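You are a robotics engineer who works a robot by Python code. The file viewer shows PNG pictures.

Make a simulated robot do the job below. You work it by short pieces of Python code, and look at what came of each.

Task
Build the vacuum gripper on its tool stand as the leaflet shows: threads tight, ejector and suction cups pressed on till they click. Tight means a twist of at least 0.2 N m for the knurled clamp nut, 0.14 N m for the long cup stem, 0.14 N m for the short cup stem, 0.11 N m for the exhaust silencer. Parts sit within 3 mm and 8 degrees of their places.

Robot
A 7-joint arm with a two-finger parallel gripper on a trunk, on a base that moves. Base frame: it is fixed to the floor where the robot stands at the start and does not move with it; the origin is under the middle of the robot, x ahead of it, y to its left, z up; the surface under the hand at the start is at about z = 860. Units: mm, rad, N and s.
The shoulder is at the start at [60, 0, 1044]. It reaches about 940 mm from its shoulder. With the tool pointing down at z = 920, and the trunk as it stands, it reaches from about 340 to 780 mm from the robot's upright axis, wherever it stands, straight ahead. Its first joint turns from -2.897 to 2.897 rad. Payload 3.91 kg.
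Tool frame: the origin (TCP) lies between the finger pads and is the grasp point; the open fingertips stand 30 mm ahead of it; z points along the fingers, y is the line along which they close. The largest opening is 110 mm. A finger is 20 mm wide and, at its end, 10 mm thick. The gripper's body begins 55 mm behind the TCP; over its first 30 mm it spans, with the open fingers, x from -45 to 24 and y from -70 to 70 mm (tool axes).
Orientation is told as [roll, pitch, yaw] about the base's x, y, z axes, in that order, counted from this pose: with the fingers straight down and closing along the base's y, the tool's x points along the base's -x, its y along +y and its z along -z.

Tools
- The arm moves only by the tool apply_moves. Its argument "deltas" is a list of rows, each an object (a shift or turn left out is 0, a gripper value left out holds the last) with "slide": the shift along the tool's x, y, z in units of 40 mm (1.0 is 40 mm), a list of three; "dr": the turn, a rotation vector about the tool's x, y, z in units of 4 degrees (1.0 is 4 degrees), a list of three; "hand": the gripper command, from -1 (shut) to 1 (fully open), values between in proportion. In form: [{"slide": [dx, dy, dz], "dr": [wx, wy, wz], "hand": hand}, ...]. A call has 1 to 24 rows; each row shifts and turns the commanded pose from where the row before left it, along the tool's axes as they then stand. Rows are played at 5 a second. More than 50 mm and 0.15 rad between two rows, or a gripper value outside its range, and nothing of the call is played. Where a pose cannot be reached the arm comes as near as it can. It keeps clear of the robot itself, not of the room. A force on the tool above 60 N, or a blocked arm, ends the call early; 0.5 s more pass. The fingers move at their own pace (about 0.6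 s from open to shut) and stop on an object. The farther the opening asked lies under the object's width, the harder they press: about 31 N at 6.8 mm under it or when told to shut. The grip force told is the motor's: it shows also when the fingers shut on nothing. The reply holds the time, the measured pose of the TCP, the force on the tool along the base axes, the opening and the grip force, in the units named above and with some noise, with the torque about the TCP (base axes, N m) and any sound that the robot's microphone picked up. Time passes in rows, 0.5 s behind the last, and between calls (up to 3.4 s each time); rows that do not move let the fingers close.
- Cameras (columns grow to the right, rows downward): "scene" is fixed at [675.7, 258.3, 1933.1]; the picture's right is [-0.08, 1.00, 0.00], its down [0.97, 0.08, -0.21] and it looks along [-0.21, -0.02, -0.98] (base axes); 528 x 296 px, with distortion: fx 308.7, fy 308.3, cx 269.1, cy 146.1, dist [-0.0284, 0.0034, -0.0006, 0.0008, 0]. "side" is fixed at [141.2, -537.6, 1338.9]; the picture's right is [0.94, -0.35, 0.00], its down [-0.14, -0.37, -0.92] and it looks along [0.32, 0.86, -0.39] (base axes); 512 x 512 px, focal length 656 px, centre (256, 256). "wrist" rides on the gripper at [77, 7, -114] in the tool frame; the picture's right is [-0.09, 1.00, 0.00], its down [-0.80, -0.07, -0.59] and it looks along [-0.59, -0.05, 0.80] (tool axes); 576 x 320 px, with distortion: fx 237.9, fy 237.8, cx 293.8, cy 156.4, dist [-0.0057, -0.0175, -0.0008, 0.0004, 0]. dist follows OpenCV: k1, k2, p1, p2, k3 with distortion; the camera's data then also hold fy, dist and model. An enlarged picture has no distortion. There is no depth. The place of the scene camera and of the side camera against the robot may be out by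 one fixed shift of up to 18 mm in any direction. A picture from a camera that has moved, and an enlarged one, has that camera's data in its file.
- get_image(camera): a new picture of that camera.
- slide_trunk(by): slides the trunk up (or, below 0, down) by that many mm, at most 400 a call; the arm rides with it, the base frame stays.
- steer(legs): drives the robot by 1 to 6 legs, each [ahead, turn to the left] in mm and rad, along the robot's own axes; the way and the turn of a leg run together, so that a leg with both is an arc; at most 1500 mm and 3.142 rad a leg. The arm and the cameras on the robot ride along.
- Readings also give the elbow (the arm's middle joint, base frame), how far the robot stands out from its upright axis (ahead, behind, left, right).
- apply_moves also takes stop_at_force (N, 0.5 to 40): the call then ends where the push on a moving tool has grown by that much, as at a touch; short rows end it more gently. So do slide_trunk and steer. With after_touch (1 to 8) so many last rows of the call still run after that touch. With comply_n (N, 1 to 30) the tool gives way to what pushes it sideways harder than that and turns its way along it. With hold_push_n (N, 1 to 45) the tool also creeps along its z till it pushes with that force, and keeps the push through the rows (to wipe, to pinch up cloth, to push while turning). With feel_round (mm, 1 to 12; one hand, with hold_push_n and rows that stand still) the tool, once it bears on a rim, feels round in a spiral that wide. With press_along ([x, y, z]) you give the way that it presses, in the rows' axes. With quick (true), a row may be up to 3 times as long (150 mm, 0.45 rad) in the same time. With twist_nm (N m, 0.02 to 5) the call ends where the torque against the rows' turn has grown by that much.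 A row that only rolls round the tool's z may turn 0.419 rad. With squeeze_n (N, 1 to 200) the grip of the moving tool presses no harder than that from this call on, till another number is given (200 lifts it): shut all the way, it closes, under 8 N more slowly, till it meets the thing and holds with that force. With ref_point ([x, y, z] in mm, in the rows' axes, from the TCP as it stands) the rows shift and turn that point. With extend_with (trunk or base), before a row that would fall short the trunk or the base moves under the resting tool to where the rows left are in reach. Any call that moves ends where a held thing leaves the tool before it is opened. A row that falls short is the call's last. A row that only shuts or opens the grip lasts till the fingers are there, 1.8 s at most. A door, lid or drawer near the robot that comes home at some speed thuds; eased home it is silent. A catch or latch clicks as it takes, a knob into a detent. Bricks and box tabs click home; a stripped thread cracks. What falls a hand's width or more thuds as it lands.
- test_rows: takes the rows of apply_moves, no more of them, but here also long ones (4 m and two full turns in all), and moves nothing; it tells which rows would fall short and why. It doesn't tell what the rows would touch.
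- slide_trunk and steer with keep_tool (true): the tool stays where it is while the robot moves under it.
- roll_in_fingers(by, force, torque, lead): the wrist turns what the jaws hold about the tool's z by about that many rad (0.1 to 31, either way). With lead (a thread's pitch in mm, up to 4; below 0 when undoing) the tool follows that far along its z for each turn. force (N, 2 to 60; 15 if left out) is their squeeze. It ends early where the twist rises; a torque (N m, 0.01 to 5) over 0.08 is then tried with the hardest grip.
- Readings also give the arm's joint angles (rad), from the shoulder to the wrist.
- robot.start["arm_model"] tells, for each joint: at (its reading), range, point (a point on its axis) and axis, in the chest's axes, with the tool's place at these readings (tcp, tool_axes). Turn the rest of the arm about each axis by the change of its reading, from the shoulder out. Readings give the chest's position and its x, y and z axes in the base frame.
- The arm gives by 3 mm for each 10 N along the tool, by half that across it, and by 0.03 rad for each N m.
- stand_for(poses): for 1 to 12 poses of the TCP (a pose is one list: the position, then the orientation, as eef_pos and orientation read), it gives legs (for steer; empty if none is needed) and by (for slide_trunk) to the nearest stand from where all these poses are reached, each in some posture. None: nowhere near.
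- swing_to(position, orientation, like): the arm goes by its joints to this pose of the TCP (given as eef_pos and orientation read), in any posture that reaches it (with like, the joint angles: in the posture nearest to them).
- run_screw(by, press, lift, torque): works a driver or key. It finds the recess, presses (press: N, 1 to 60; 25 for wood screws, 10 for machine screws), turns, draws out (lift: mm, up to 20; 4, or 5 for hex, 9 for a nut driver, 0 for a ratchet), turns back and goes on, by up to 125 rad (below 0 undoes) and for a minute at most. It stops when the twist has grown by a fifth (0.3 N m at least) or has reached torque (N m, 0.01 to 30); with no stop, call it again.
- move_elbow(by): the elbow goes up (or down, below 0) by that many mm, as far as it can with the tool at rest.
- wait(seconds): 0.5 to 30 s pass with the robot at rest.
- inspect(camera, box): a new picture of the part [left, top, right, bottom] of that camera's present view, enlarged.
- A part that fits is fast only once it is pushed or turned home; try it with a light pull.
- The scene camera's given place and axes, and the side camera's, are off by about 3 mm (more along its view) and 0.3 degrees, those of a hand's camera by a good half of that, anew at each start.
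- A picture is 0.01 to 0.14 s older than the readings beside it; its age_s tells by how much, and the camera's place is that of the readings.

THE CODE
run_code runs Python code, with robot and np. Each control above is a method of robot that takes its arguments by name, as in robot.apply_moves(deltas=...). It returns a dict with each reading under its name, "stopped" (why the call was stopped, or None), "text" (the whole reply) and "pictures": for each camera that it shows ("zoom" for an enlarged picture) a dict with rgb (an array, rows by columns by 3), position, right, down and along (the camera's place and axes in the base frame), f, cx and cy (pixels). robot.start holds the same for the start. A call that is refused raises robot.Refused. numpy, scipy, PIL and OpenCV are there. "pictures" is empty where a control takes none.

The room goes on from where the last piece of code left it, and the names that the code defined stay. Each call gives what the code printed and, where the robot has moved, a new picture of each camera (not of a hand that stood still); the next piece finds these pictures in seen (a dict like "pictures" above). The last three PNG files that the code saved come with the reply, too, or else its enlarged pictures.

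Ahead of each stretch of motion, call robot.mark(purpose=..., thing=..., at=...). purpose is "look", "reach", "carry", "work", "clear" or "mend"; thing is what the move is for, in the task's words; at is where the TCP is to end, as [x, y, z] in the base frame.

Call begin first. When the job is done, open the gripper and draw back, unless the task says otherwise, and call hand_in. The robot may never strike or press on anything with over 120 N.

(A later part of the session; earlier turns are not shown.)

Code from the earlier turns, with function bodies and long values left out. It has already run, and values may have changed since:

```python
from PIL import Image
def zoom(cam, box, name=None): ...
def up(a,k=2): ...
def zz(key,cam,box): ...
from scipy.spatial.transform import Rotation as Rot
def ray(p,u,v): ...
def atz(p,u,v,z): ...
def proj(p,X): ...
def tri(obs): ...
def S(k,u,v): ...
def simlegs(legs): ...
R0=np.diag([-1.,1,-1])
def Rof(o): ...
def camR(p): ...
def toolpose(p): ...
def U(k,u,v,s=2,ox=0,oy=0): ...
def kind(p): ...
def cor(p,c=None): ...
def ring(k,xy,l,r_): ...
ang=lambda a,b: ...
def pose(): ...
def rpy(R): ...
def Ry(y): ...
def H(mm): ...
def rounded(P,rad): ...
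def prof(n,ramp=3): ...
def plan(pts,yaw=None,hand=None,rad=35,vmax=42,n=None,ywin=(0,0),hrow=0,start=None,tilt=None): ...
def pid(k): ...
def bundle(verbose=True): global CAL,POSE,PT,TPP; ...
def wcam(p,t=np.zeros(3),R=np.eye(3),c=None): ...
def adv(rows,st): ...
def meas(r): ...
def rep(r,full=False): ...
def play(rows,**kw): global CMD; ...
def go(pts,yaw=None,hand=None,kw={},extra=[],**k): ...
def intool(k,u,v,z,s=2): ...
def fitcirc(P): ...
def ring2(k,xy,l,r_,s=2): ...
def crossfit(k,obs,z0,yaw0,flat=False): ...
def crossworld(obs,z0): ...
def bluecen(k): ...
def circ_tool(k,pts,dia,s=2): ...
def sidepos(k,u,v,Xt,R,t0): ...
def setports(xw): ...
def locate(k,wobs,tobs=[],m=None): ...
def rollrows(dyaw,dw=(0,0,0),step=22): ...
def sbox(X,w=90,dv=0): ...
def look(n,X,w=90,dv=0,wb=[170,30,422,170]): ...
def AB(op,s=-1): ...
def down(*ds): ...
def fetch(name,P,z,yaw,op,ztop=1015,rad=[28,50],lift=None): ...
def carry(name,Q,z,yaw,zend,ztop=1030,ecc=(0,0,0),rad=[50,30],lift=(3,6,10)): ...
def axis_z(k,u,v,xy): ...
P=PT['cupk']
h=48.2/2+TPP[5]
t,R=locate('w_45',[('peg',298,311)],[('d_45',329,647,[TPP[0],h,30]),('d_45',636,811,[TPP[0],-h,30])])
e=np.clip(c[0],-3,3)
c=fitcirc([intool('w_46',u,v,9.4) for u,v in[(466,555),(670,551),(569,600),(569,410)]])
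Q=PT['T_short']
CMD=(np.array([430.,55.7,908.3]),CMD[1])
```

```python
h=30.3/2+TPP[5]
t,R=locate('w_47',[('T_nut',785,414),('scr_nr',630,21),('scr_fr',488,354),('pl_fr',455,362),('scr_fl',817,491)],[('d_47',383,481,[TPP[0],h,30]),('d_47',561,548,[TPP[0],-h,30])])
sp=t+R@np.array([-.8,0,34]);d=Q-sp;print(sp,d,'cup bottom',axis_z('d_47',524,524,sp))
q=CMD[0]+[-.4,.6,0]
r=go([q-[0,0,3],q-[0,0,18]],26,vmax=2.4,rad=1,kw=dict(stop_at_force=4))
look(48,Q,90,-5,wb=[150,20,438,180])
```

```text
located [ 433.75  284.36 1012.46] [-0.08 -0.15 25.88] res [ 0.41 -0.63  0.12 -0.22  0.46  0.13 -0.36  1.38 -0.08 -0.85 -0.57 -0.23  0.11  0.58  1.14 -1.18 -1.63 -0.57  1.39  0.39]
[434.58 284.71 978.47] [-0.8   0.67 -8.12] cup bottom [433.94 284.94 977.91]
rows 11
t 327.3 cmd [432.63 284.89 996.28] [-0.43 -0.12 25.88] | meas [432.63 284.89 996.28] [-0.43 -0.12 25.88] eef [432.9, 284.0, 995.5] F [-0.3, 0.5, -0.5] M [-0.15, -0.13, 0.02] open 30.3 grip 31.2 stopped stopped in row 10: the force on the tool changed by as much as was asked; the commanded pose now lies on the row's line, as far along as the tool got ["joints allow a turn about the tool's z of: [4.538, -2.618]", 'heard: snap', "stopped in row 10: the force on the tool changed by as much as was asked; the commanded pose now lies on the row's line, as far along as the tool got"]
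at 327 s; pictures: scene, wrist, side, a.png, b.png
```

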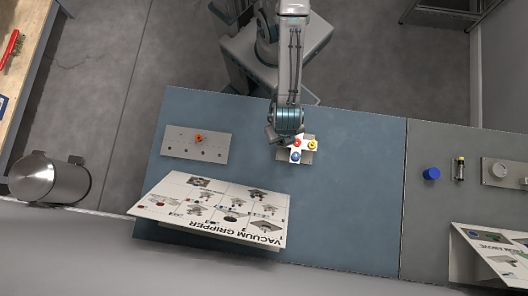

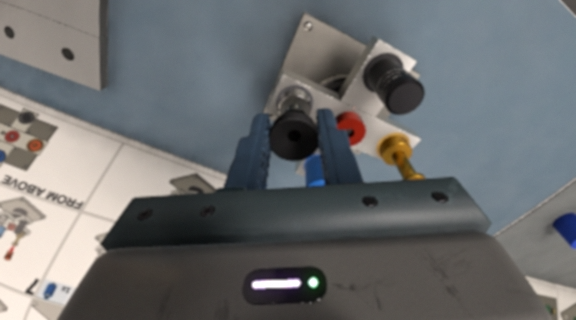

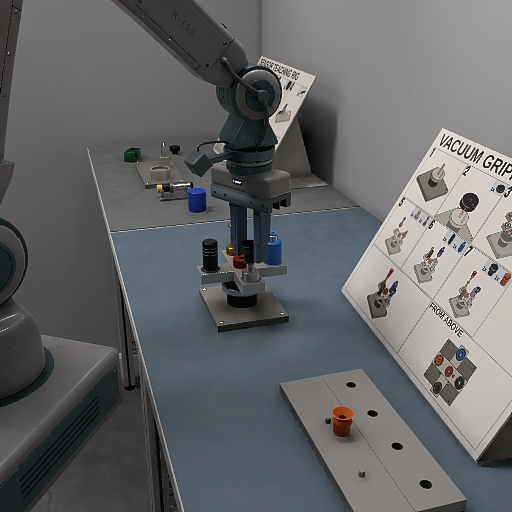

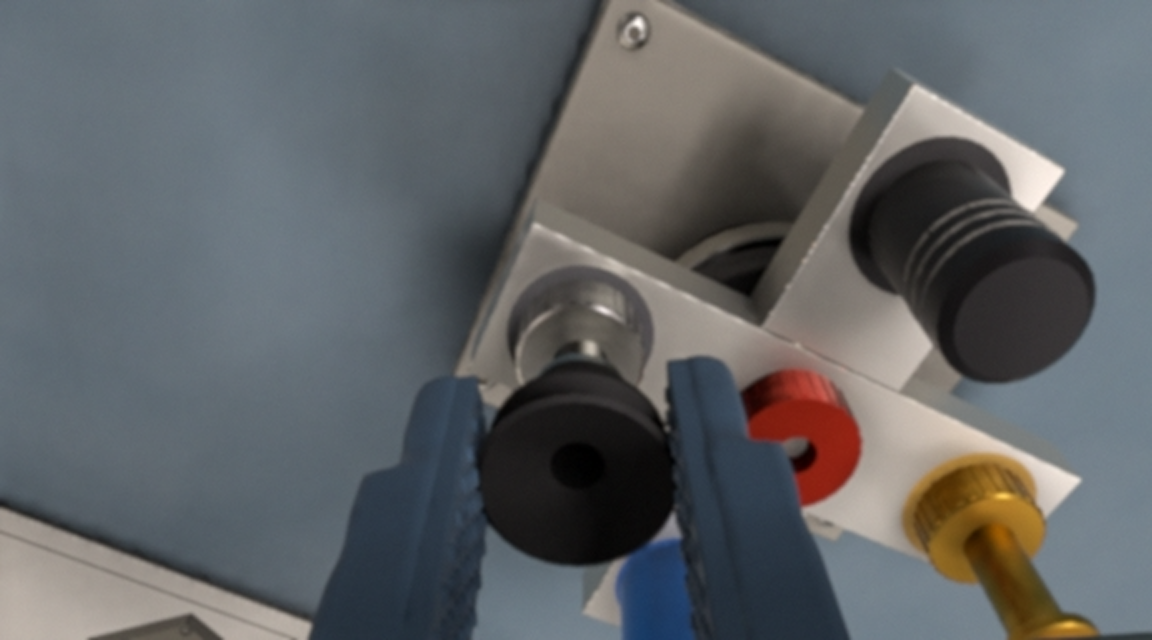

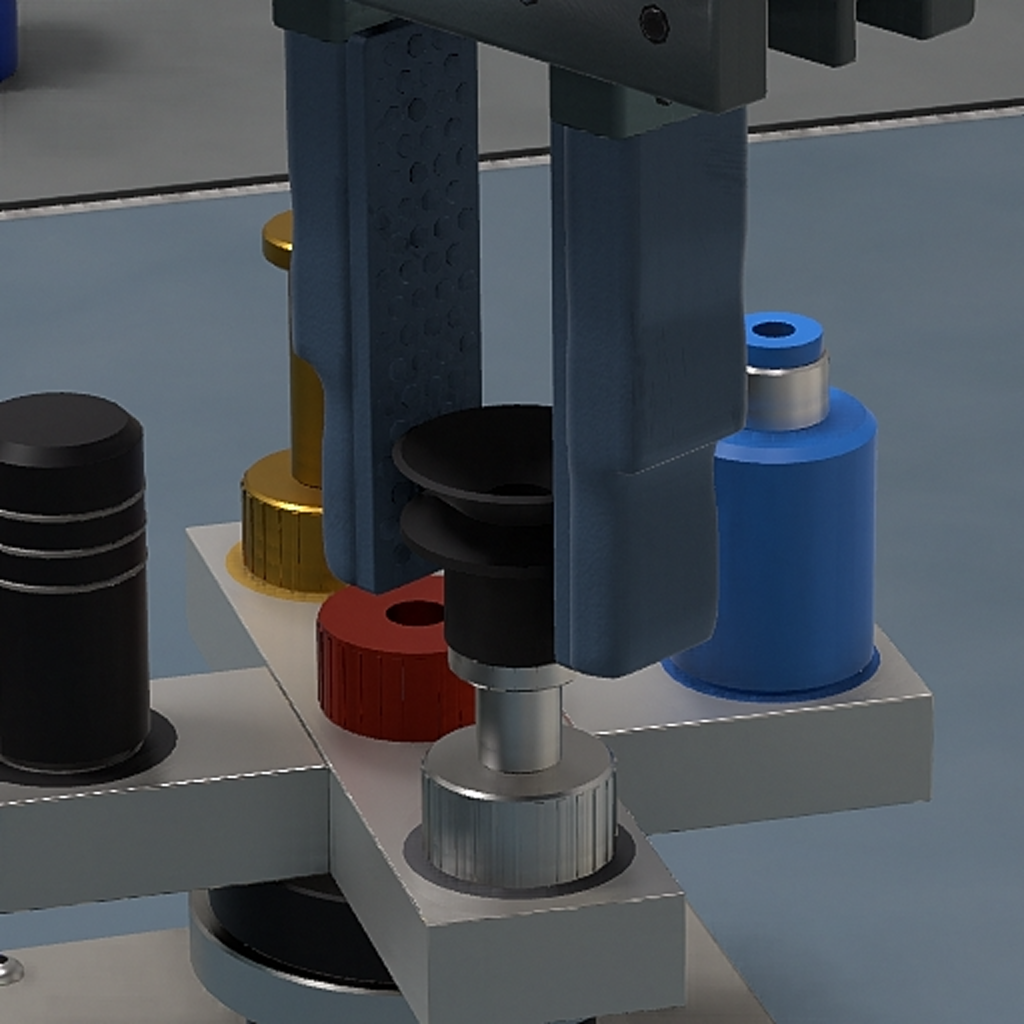

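```python
robot.mark(purpose='work',thing='black suction cup',at=[Q[0],Q[1],997])
z0=meas(r)[0][2]
r=play(down(-.6,-.6)+[{},{},{}])
a=zz('d_49','side',sbox(Q,90,-5));Image.fromarray(a).save('c.png')
print(r['mean force'],meas(r)[0][2]-z0)
if r['mean force'][2]<-1.2:
    CMD=(np.array([433.0,285.1,997.2]),Rot.from_euler('xyz',[-.05,-.1,25.9],degrees=True).as_matrix()@R0)
    robot.mark(purpose='clear',thing='black suction cup',at=[Q[0],Q[1],1035])
    play([{'hand':H(44)}])
    P=PT['cupo']
    r=fetch('orange suction cup',P,912,26,44,ztop=1040,rad=[18,60])
    look(50,[P[0],P[1],905],115)
```

```text
t 328.3 cmd [432.62 284.9  997.48] [-0.43 -0.12 25.88] | meas [432.65 284.95 996.31] [-0.3  -0.11 25.84] eef [432.9, 284.1, 995.5] F [-0.9, -2.0, -3.0] M [-0.15, -0.05, -0.03] open 30.3 grip 30.7 stopped None ['mean force: [-0.62, -1.89, -3.19]', "joints allow a turn about the tool's z of: [4.538, -2.618]"]
[-0.62, -1.89, -3.19] 0.03512087583612811
t 329.1 cmd [433.  285.1 997.2] [-0.05 -0.1  25.9 ] | meas [431.77 286.18 998.23] [-0.14 -0.3  25.85] eef [431.7, 286.1, 997.8] F [1.0, -0.4, -0.5] M [-0.01, 0.0, -0.02] open 44.0 grip 0.2 stopped None ['mean force: [-0.48, -1.79, -2.16]', "joints allow a turn about the tool's z of: [4.538, -2.618]"]
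16 every row is in reach
t 332.5 cmd [435.72  -6.93 912.  ] [ 0.  0. 26.] | meas [435.66  -6.98 913.41] [ 0.07 -0.36 25.86] eef [435.7, -7.0, 913.1] F [0.7, -0.7, 0.4] M [0.01, -0.01, -0.01] open 44.0 grip 0.1 stopped None ["joints allow a turn about the tool's z of: [5.061, -2.967]"]
at 333 s; pictures: scene, wrist, side, c.png, a.png, b.png
```

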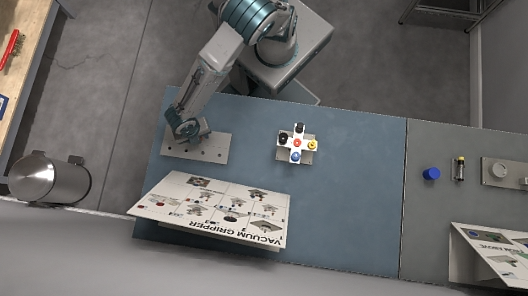

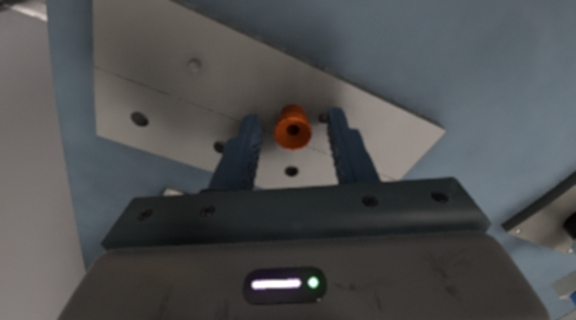

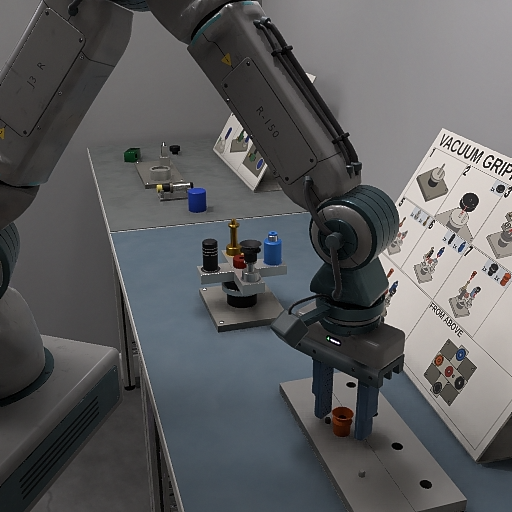

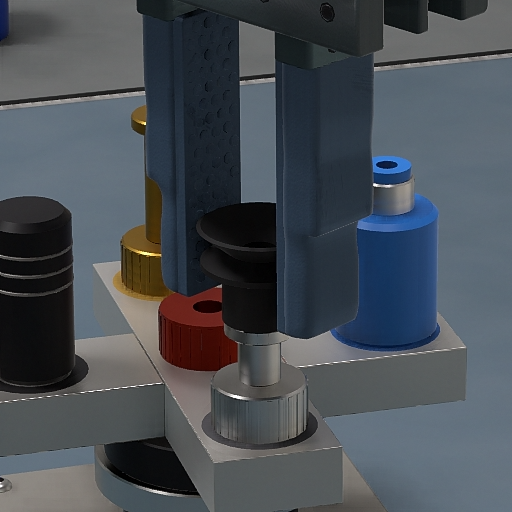

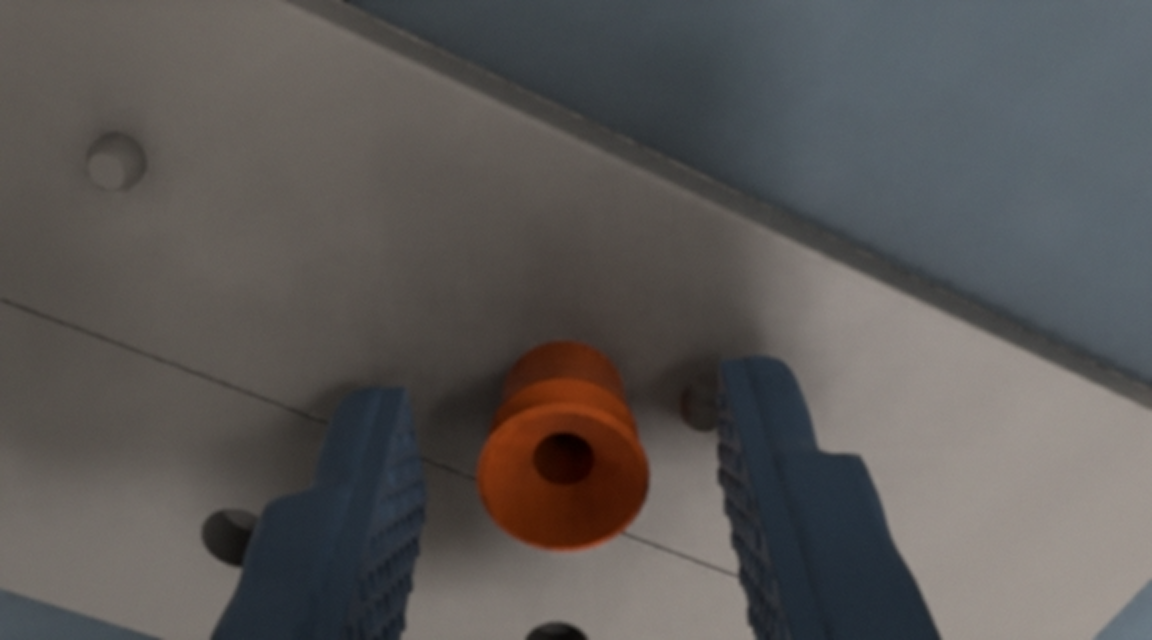

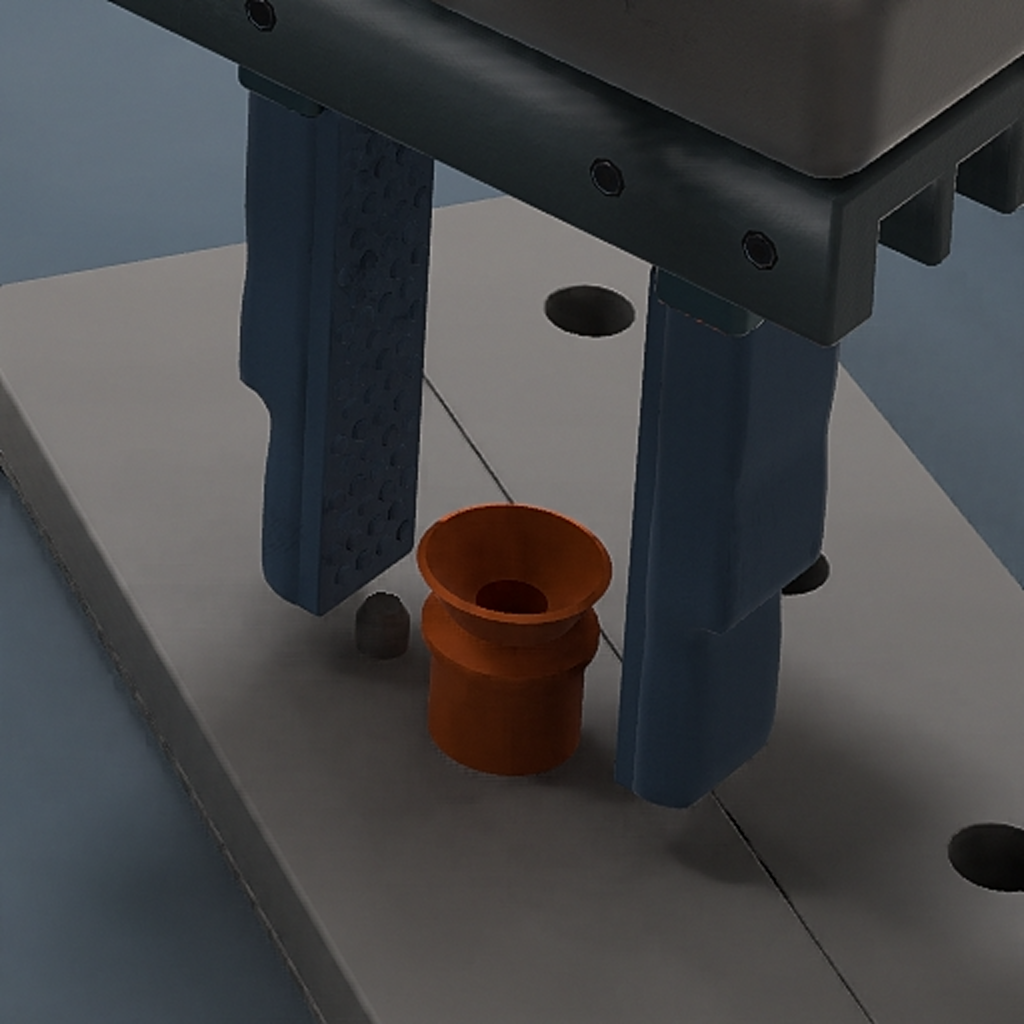

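```python
h=44/2+TPP[5]
t,R=locate('w_50',[],[('d_50',318,616,[TPP[0],h,30]),('d_50',413,548,[-TPP[0],h,30]),('d_50',615,780,[TPP[0],-h,30])])
r=play([{'hand':-1},{}])
a=zz('d_51','side',sbox([P[0],P[1],905],115));Image.fromarray(a).save('c.png')
if 19<r['opening']<25:
    Q=PT['T_long'];CMD=(CMD[0]+[0,0,1.2],Rot.from_euler('xyz',[0,-.2,25.9],degrees=True).as_matrix()@R0)
    r=carry('orange suction cup',Q,1036.5,26,1022.5,ztop=1064,rad=[70,22])
    look(52,Q,90,-5,wb=[130,0,454,180])
```

```text
located [435.88  -7.34 913.24] [ 0.06 -0.36 25.87] res [ 0.28 -0.46 -0.21 -0.06 -0.    0.12  0.37  0.13  0.06 -0.21 -0.51  0.01]
t 333.3 cmd [435.72  -6.93 912.  ] [ 0.  0. 26.] | meas [435.8   -6.97 913.5 ] [ 0.07 -0.36 25.87] eef [435.8, -7.0, 913.2] F [0.4, -1.2, 0.4] M [0.0, 0.03, 0.02] open 22.0 grip 31.2 stopped None ['mean force: [-0.35, 0.13, 0.35]', "joints allow a turn about the tool's z of: [5.061, -2.967]"]
20 every row is in reach
t 337.8 cmd [ 440.05  383.18 1036.5 ] [ 0.  0. 26.] | meas [ 440.06  384.86 1037.61] [ 0.01  0.26 26.25] eef [439.9, 384.7, 1036.9] F [0.0, -0.2, -1.1] M [0.01, 0.04, -0.02] open 22.0 grip 31.2 stopped None ["joints allow a turn about the tool's z of: [4.189, -2.967]"]
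at 338 s; pictures: scene, wrist, side, c.png, a.png, b.png
```

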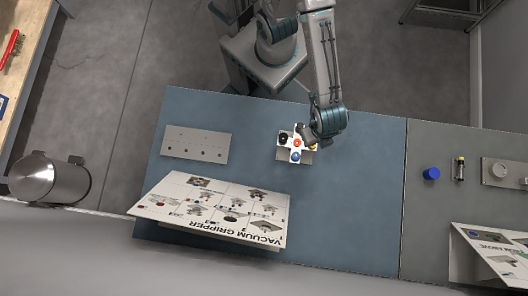

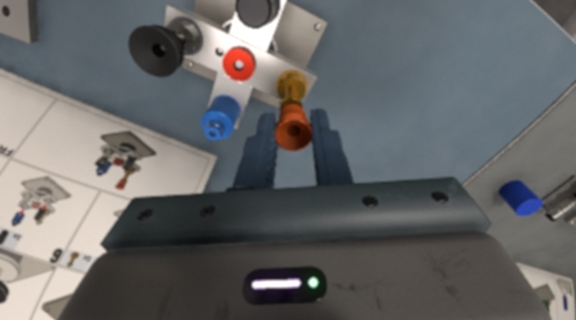

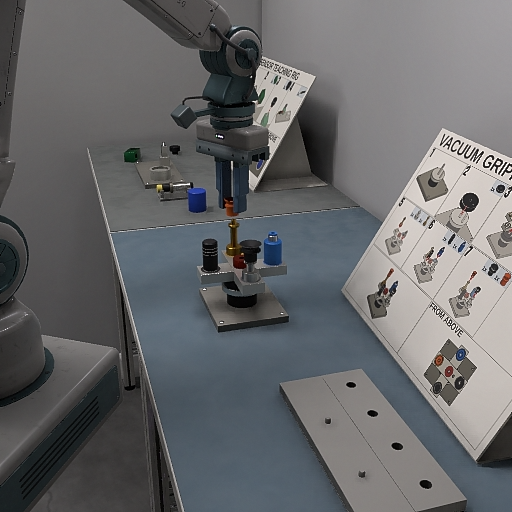

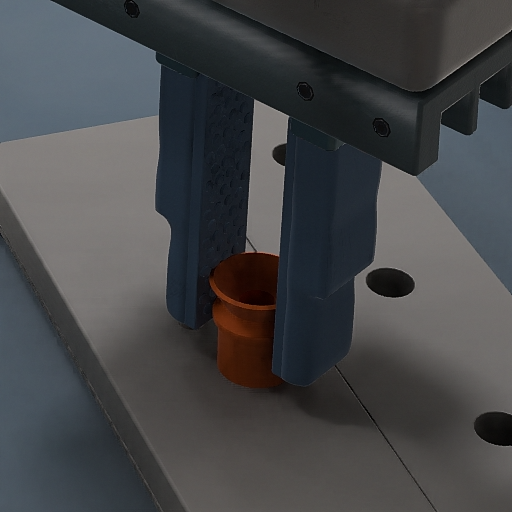

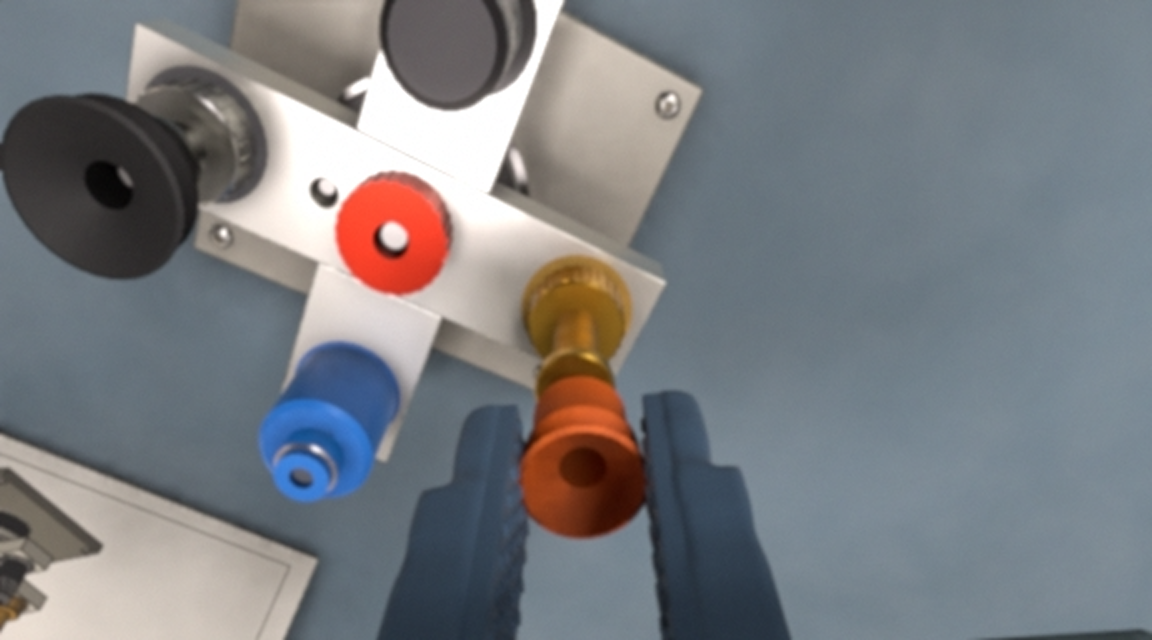

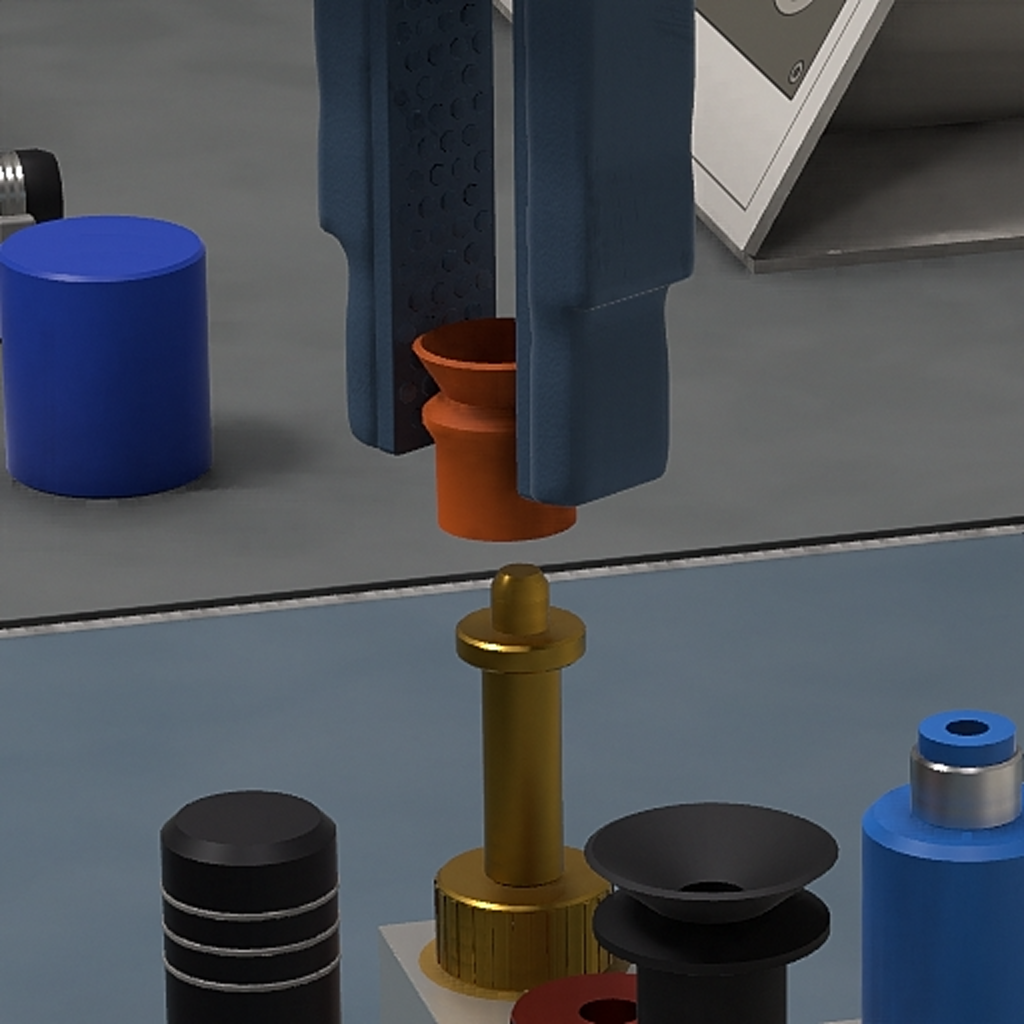

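```python
q=CMD[0]+[.95,-1.2,0]
r=go([q-[0,0,2],q-[0,0,4]],26,vmax=1.8,rad=1)
look(53,Q,90,-5,wb=[222,60,366,140])
```

```text
rows 4
t 338.9 cmd [ 441.    381.98 1032.5 ] [ 0.  0. 26.] | meas [ 441.63  383.87 1032.98] [-0.05  0.21 26.27] eef [441.9, 384.6, 1032.7] F [-0.3, 0.4, -0.3] M [-0.02, 0.01, -0.03] open 22.0 grip 31.3 stopped None ["joints allow a turn about the tool's z of: [4.189, -2.967]"]
at 339 s; pictures: scene, wrist, side, a.png, b.png
```

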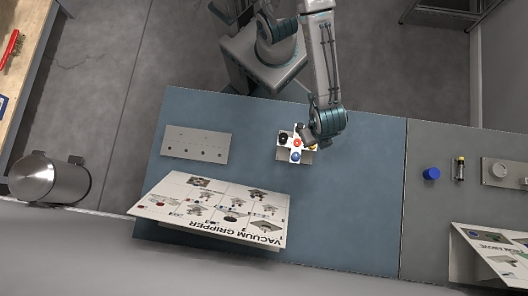

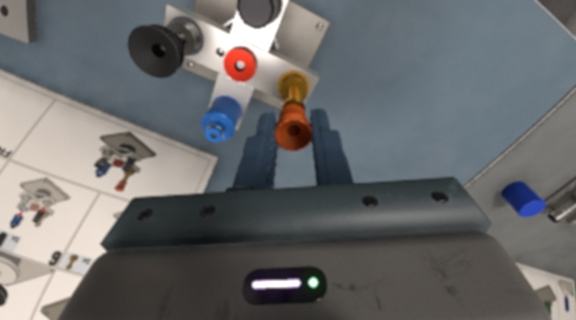

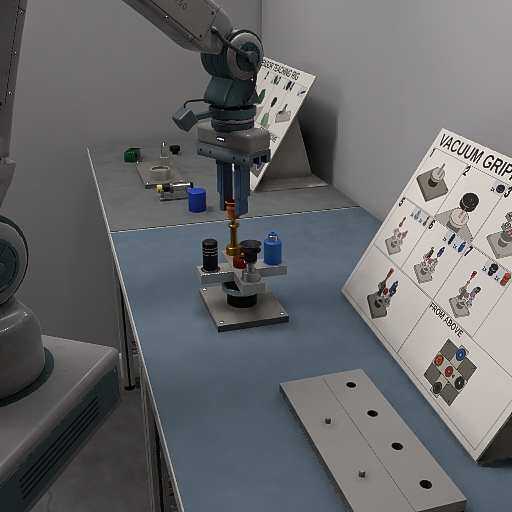

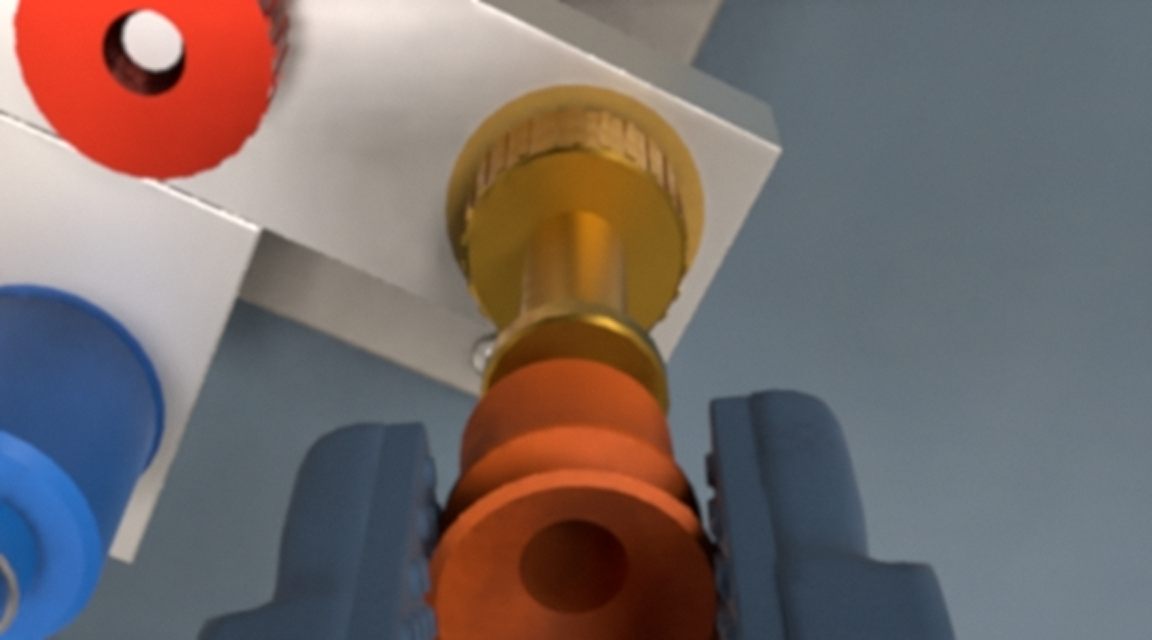

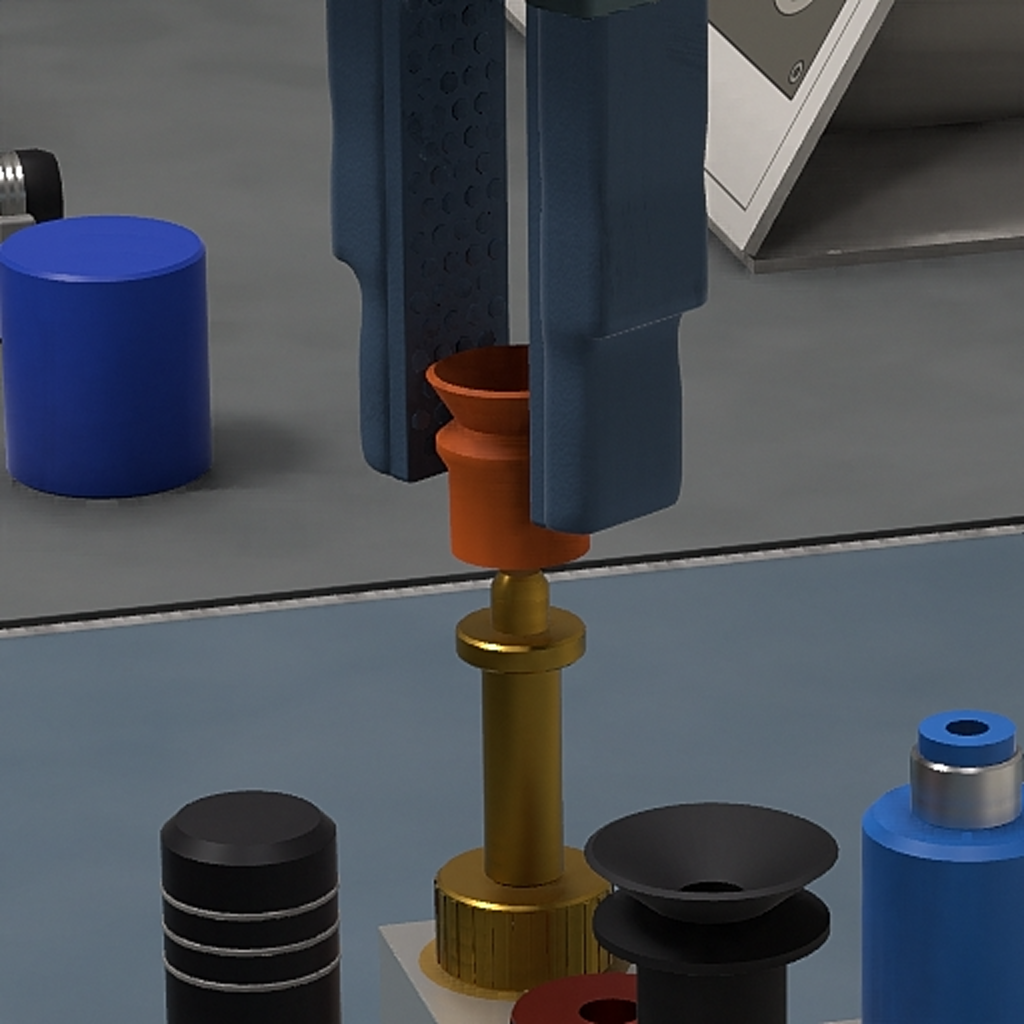

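```python
robot.mark(purpose='work',thing='orange suction cup',at=[Q[0],Q[1],1022])
r=play([{'slide':[0,.4/40,1/40]}]+down(2,2,2,2,1.5,1.5,1,1,1)+[{}],stop_at_force=8)
look(54,Q,90,-5,wb=[222,60,366,140])
```

```text
t 341.7 cmd [ 441.25  383.81 1020.82] [ 0.55 -0.   26.24] | meas [ 441.25  383.81 1020.82] [ 0.55 -0.   26.24] eef [440.3, 383.9, 1020.9] F [0.0, 0.4, 0.4] M [0.12, 0.03, -0.01] open 22.0 grip 31.1 stopped stopped in row 11: the force on the tool changed by as much as was asked; the commanded pose now lies on the row's line, as far along as the tool got ["joints allow a turn about the tool's z of: [4.189, -2.967]", 'heard: snap', "stopped in row 11: the force on the tool changed by as much as was asked; the commanded pose now lies on the row's line, as far along as the tool got"]
at 342 s; pictures: scene, wrist, side, a.png, b.png
```

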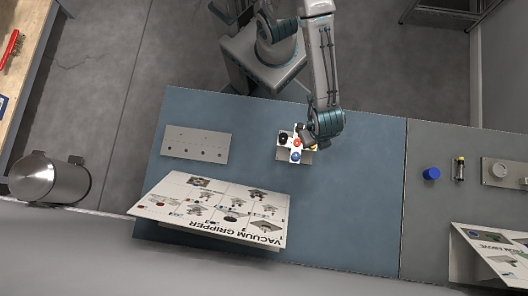

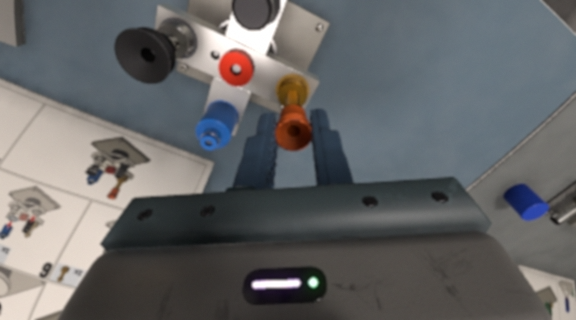

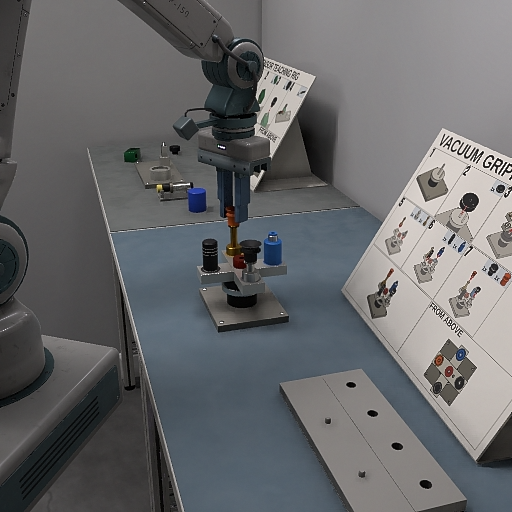

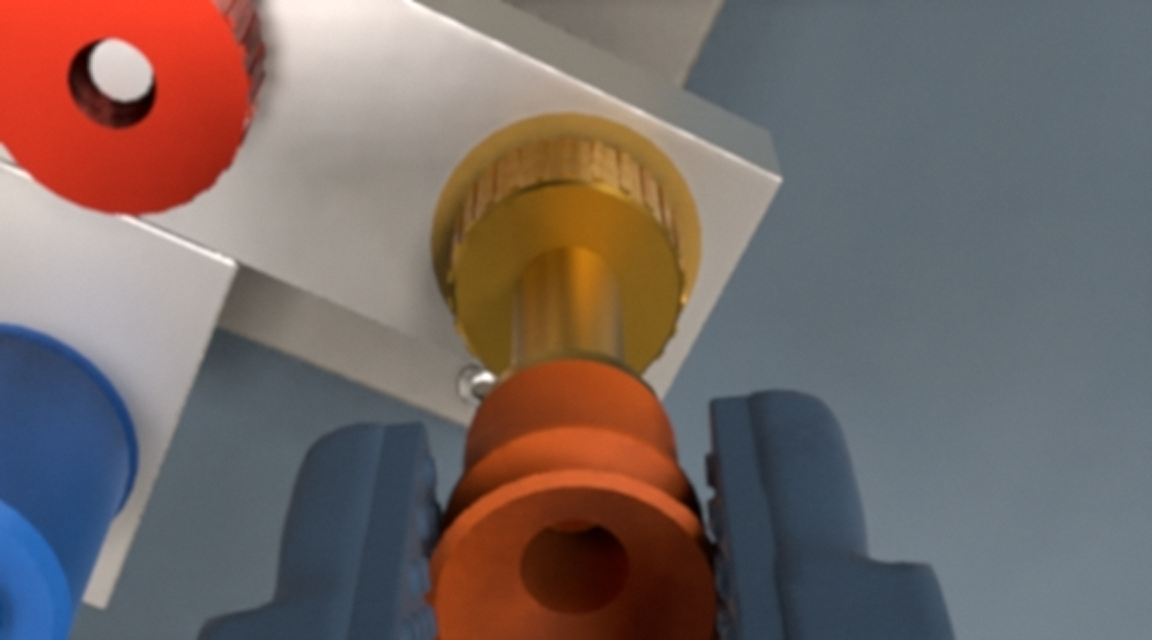

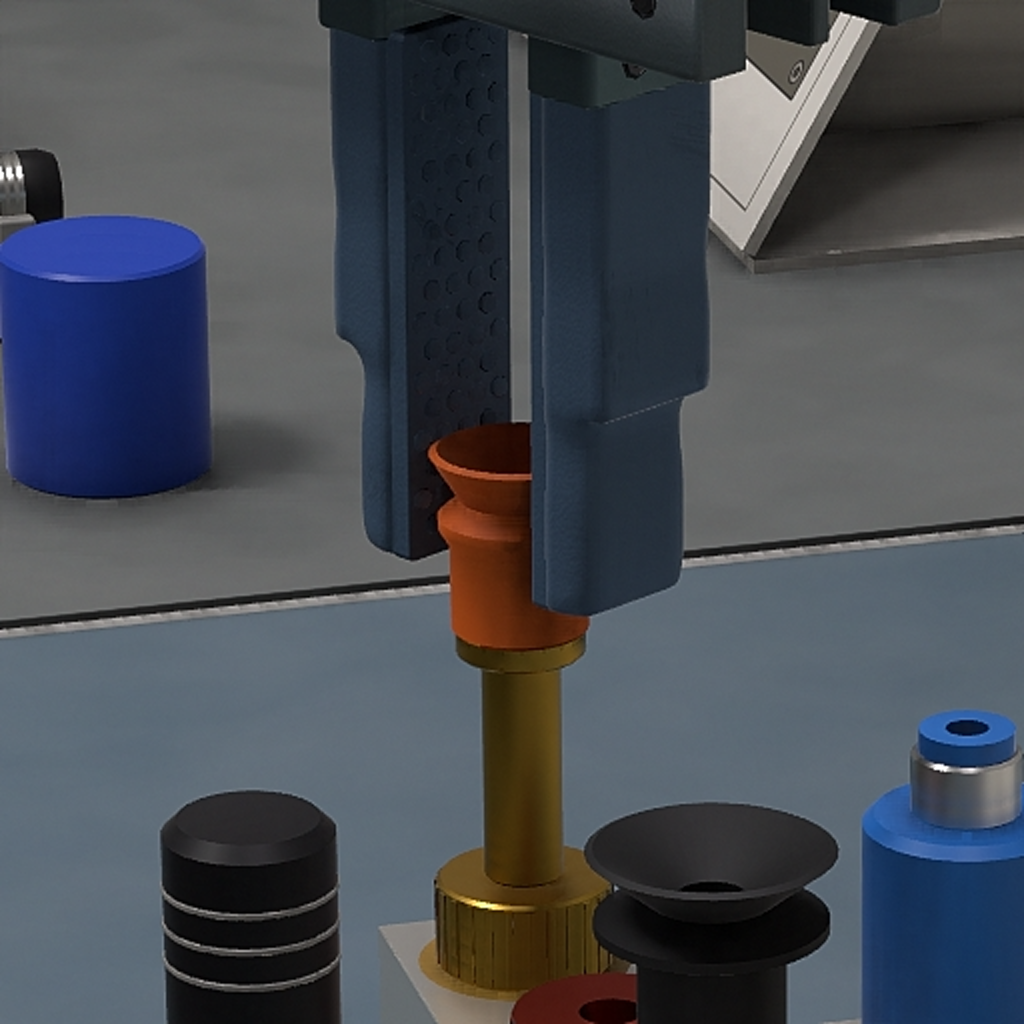

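```python
z0=meas(r)[0][2]
r=play(down(-.7,-.7)+[{},{},{}])
print(r['mean force'],meas(r)[0][2]-z0)
if r['mean force'][2]<-1.2:
    robot.mark(purpose='clear',thing='orange suction cup',at=[410,450,1130])
    play([{'hand':H(50)}])
    c0=CMD[0]
    r=go([[c0[0],c0[1],1095],[410,450,1130]],26,110,rad=25,hrow=3,vmax=32)
    a=zz('s_end','scene',[252,114,342,168]);Image.fromarray(up(a,2)).save('a.png')
    a=zz('d_end','side',[175,195,315,335]);Image.fromarray(up(a,2)).save('b.png')
    a=zz('d_leaf','side',[415,330,490,410]);b=zz('d_leaf2','side',[345,255,420,330]);Image.fromarray(np.hstack([a,b])).save('c.png')
```

```text
t 342.8 cmd [ 441.26  383.8  1022.22] [ 0.55 -0.   26.24] | meas [ 440.54  383.97 1020.96] [ 0.4   0.02 26.19] eef [440.3, 383.9, 1020.9] F [-1.3, -1.0, -2.5] M [0.02, -0.02, -0.05] open 22.0 grip 30.9 stopped None ['mean force: [0.04, -0.72, -2.5]', "joints allow a turn about the tool's z of: [4.189, -2.967]"]
[0.04, -0.72, -2.5] 0.13846331095578535
t 343.4 cmd [ 441.26  383.8  1022.22] [ 0.55 -0.   26.24] | meas [ 440.58  383.52 1022.48] [ 0.45  0.04 26.24] eef [440.3, 383.3, 1021.8] F [0.3, -0.2, 0.4] M [-0.01, 0.01, 0.02] open 50.1 grip 0.0 stopped None ['mean force: [-0.13, -0.66, -0.9]', "joints allow a turn about the tool's z of: [4.189, -2.967]"]
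rows 8
t 345.5 cmd [ 410.  450. 1130.] [ 0.  0. 26.] | meas [ 408.77  453.52 1129.29] [-0.15 -0.03 26.14] eef [409.3, 453.6, 1128.3] F [0.6, -0.1, 1.3] M [0.01, -0.02, -0.04] open 110.0 grip 0.0 stopped None ["joints allow a turn about the tool's z of: [2.967, -3.142]"]
at 345 s; pictures: scene, wrist, side, a.png, b.png, c.png
```

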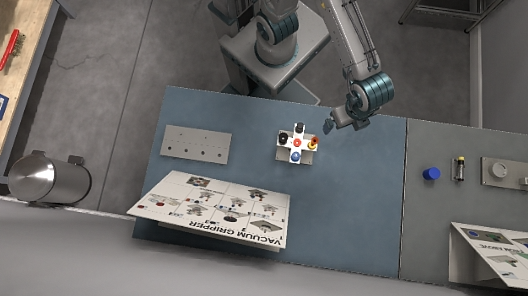

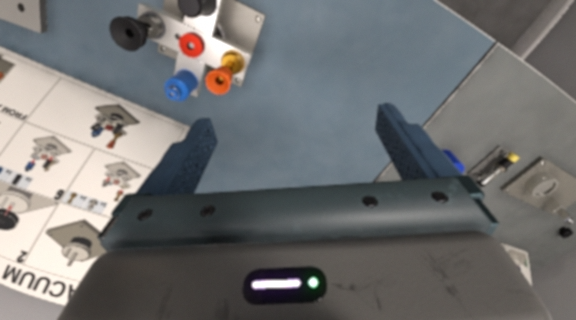

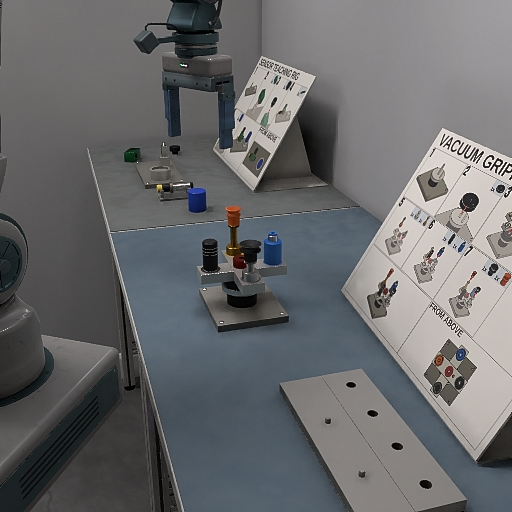

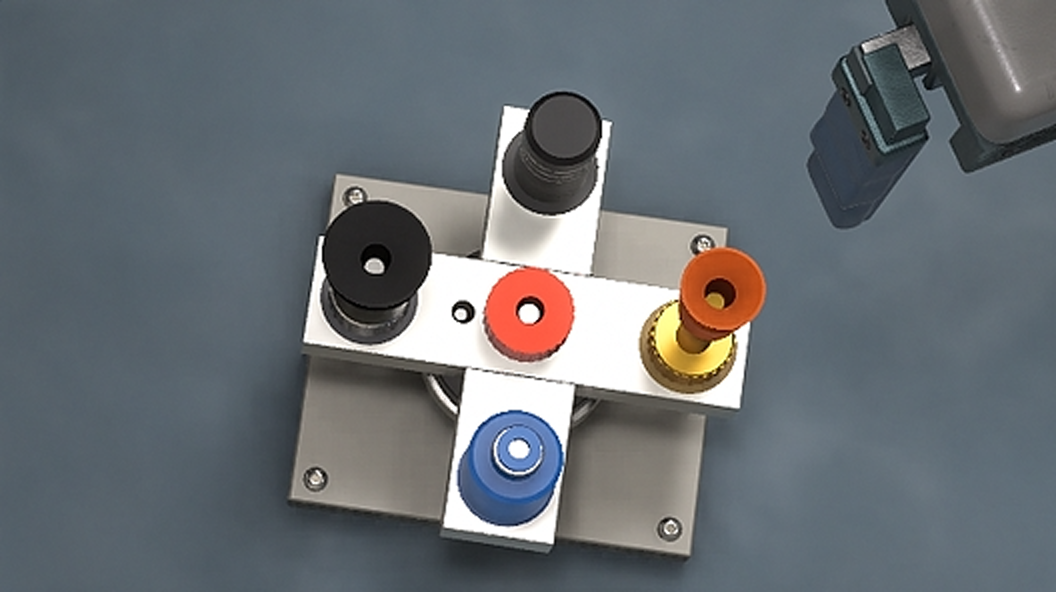

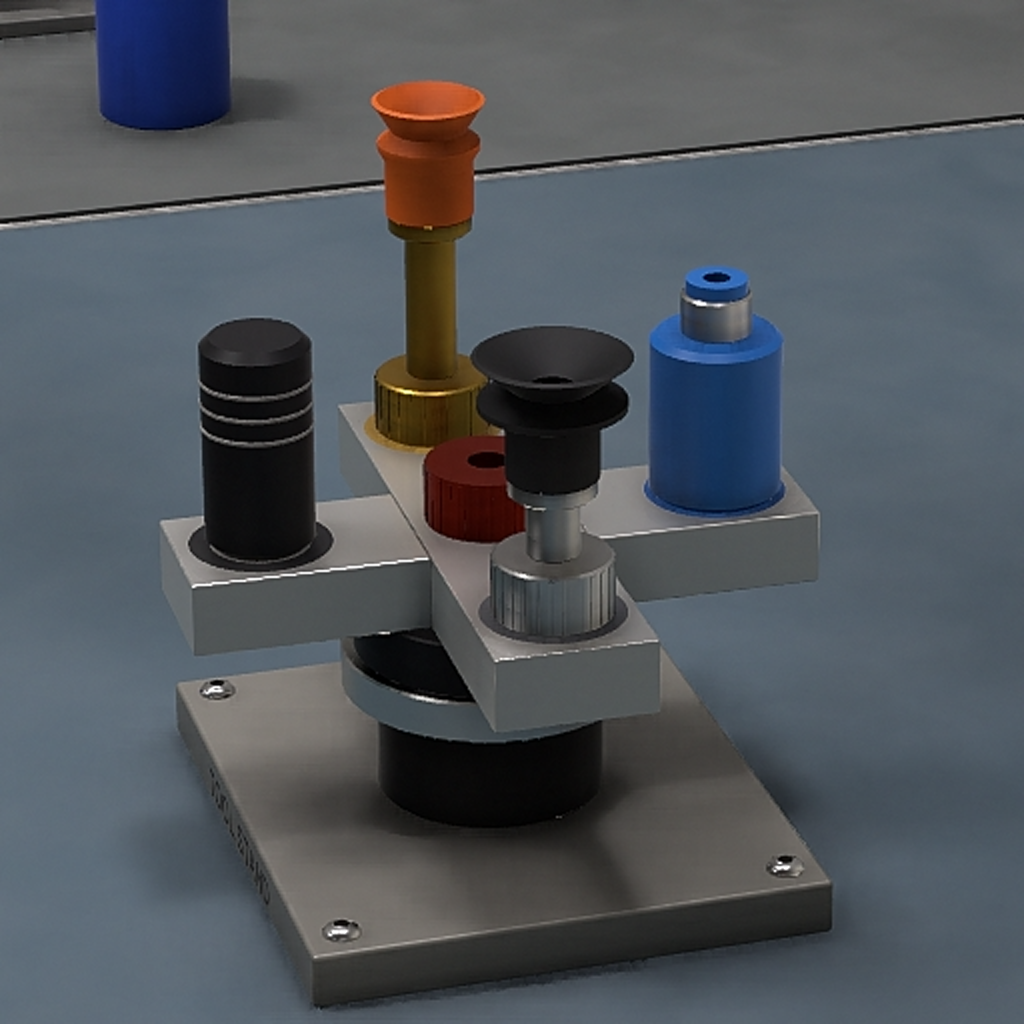

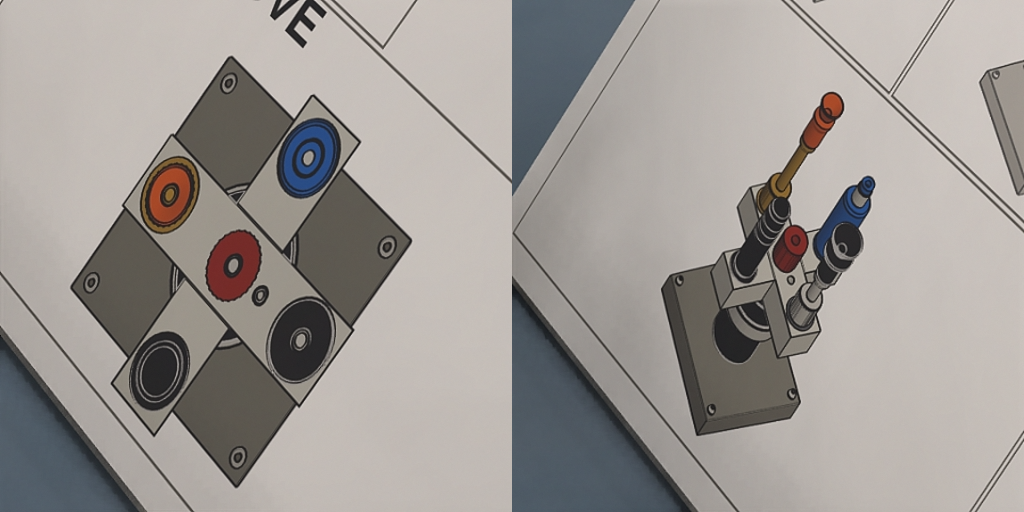

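Request:
hand_in()

```text
Handed in.
```

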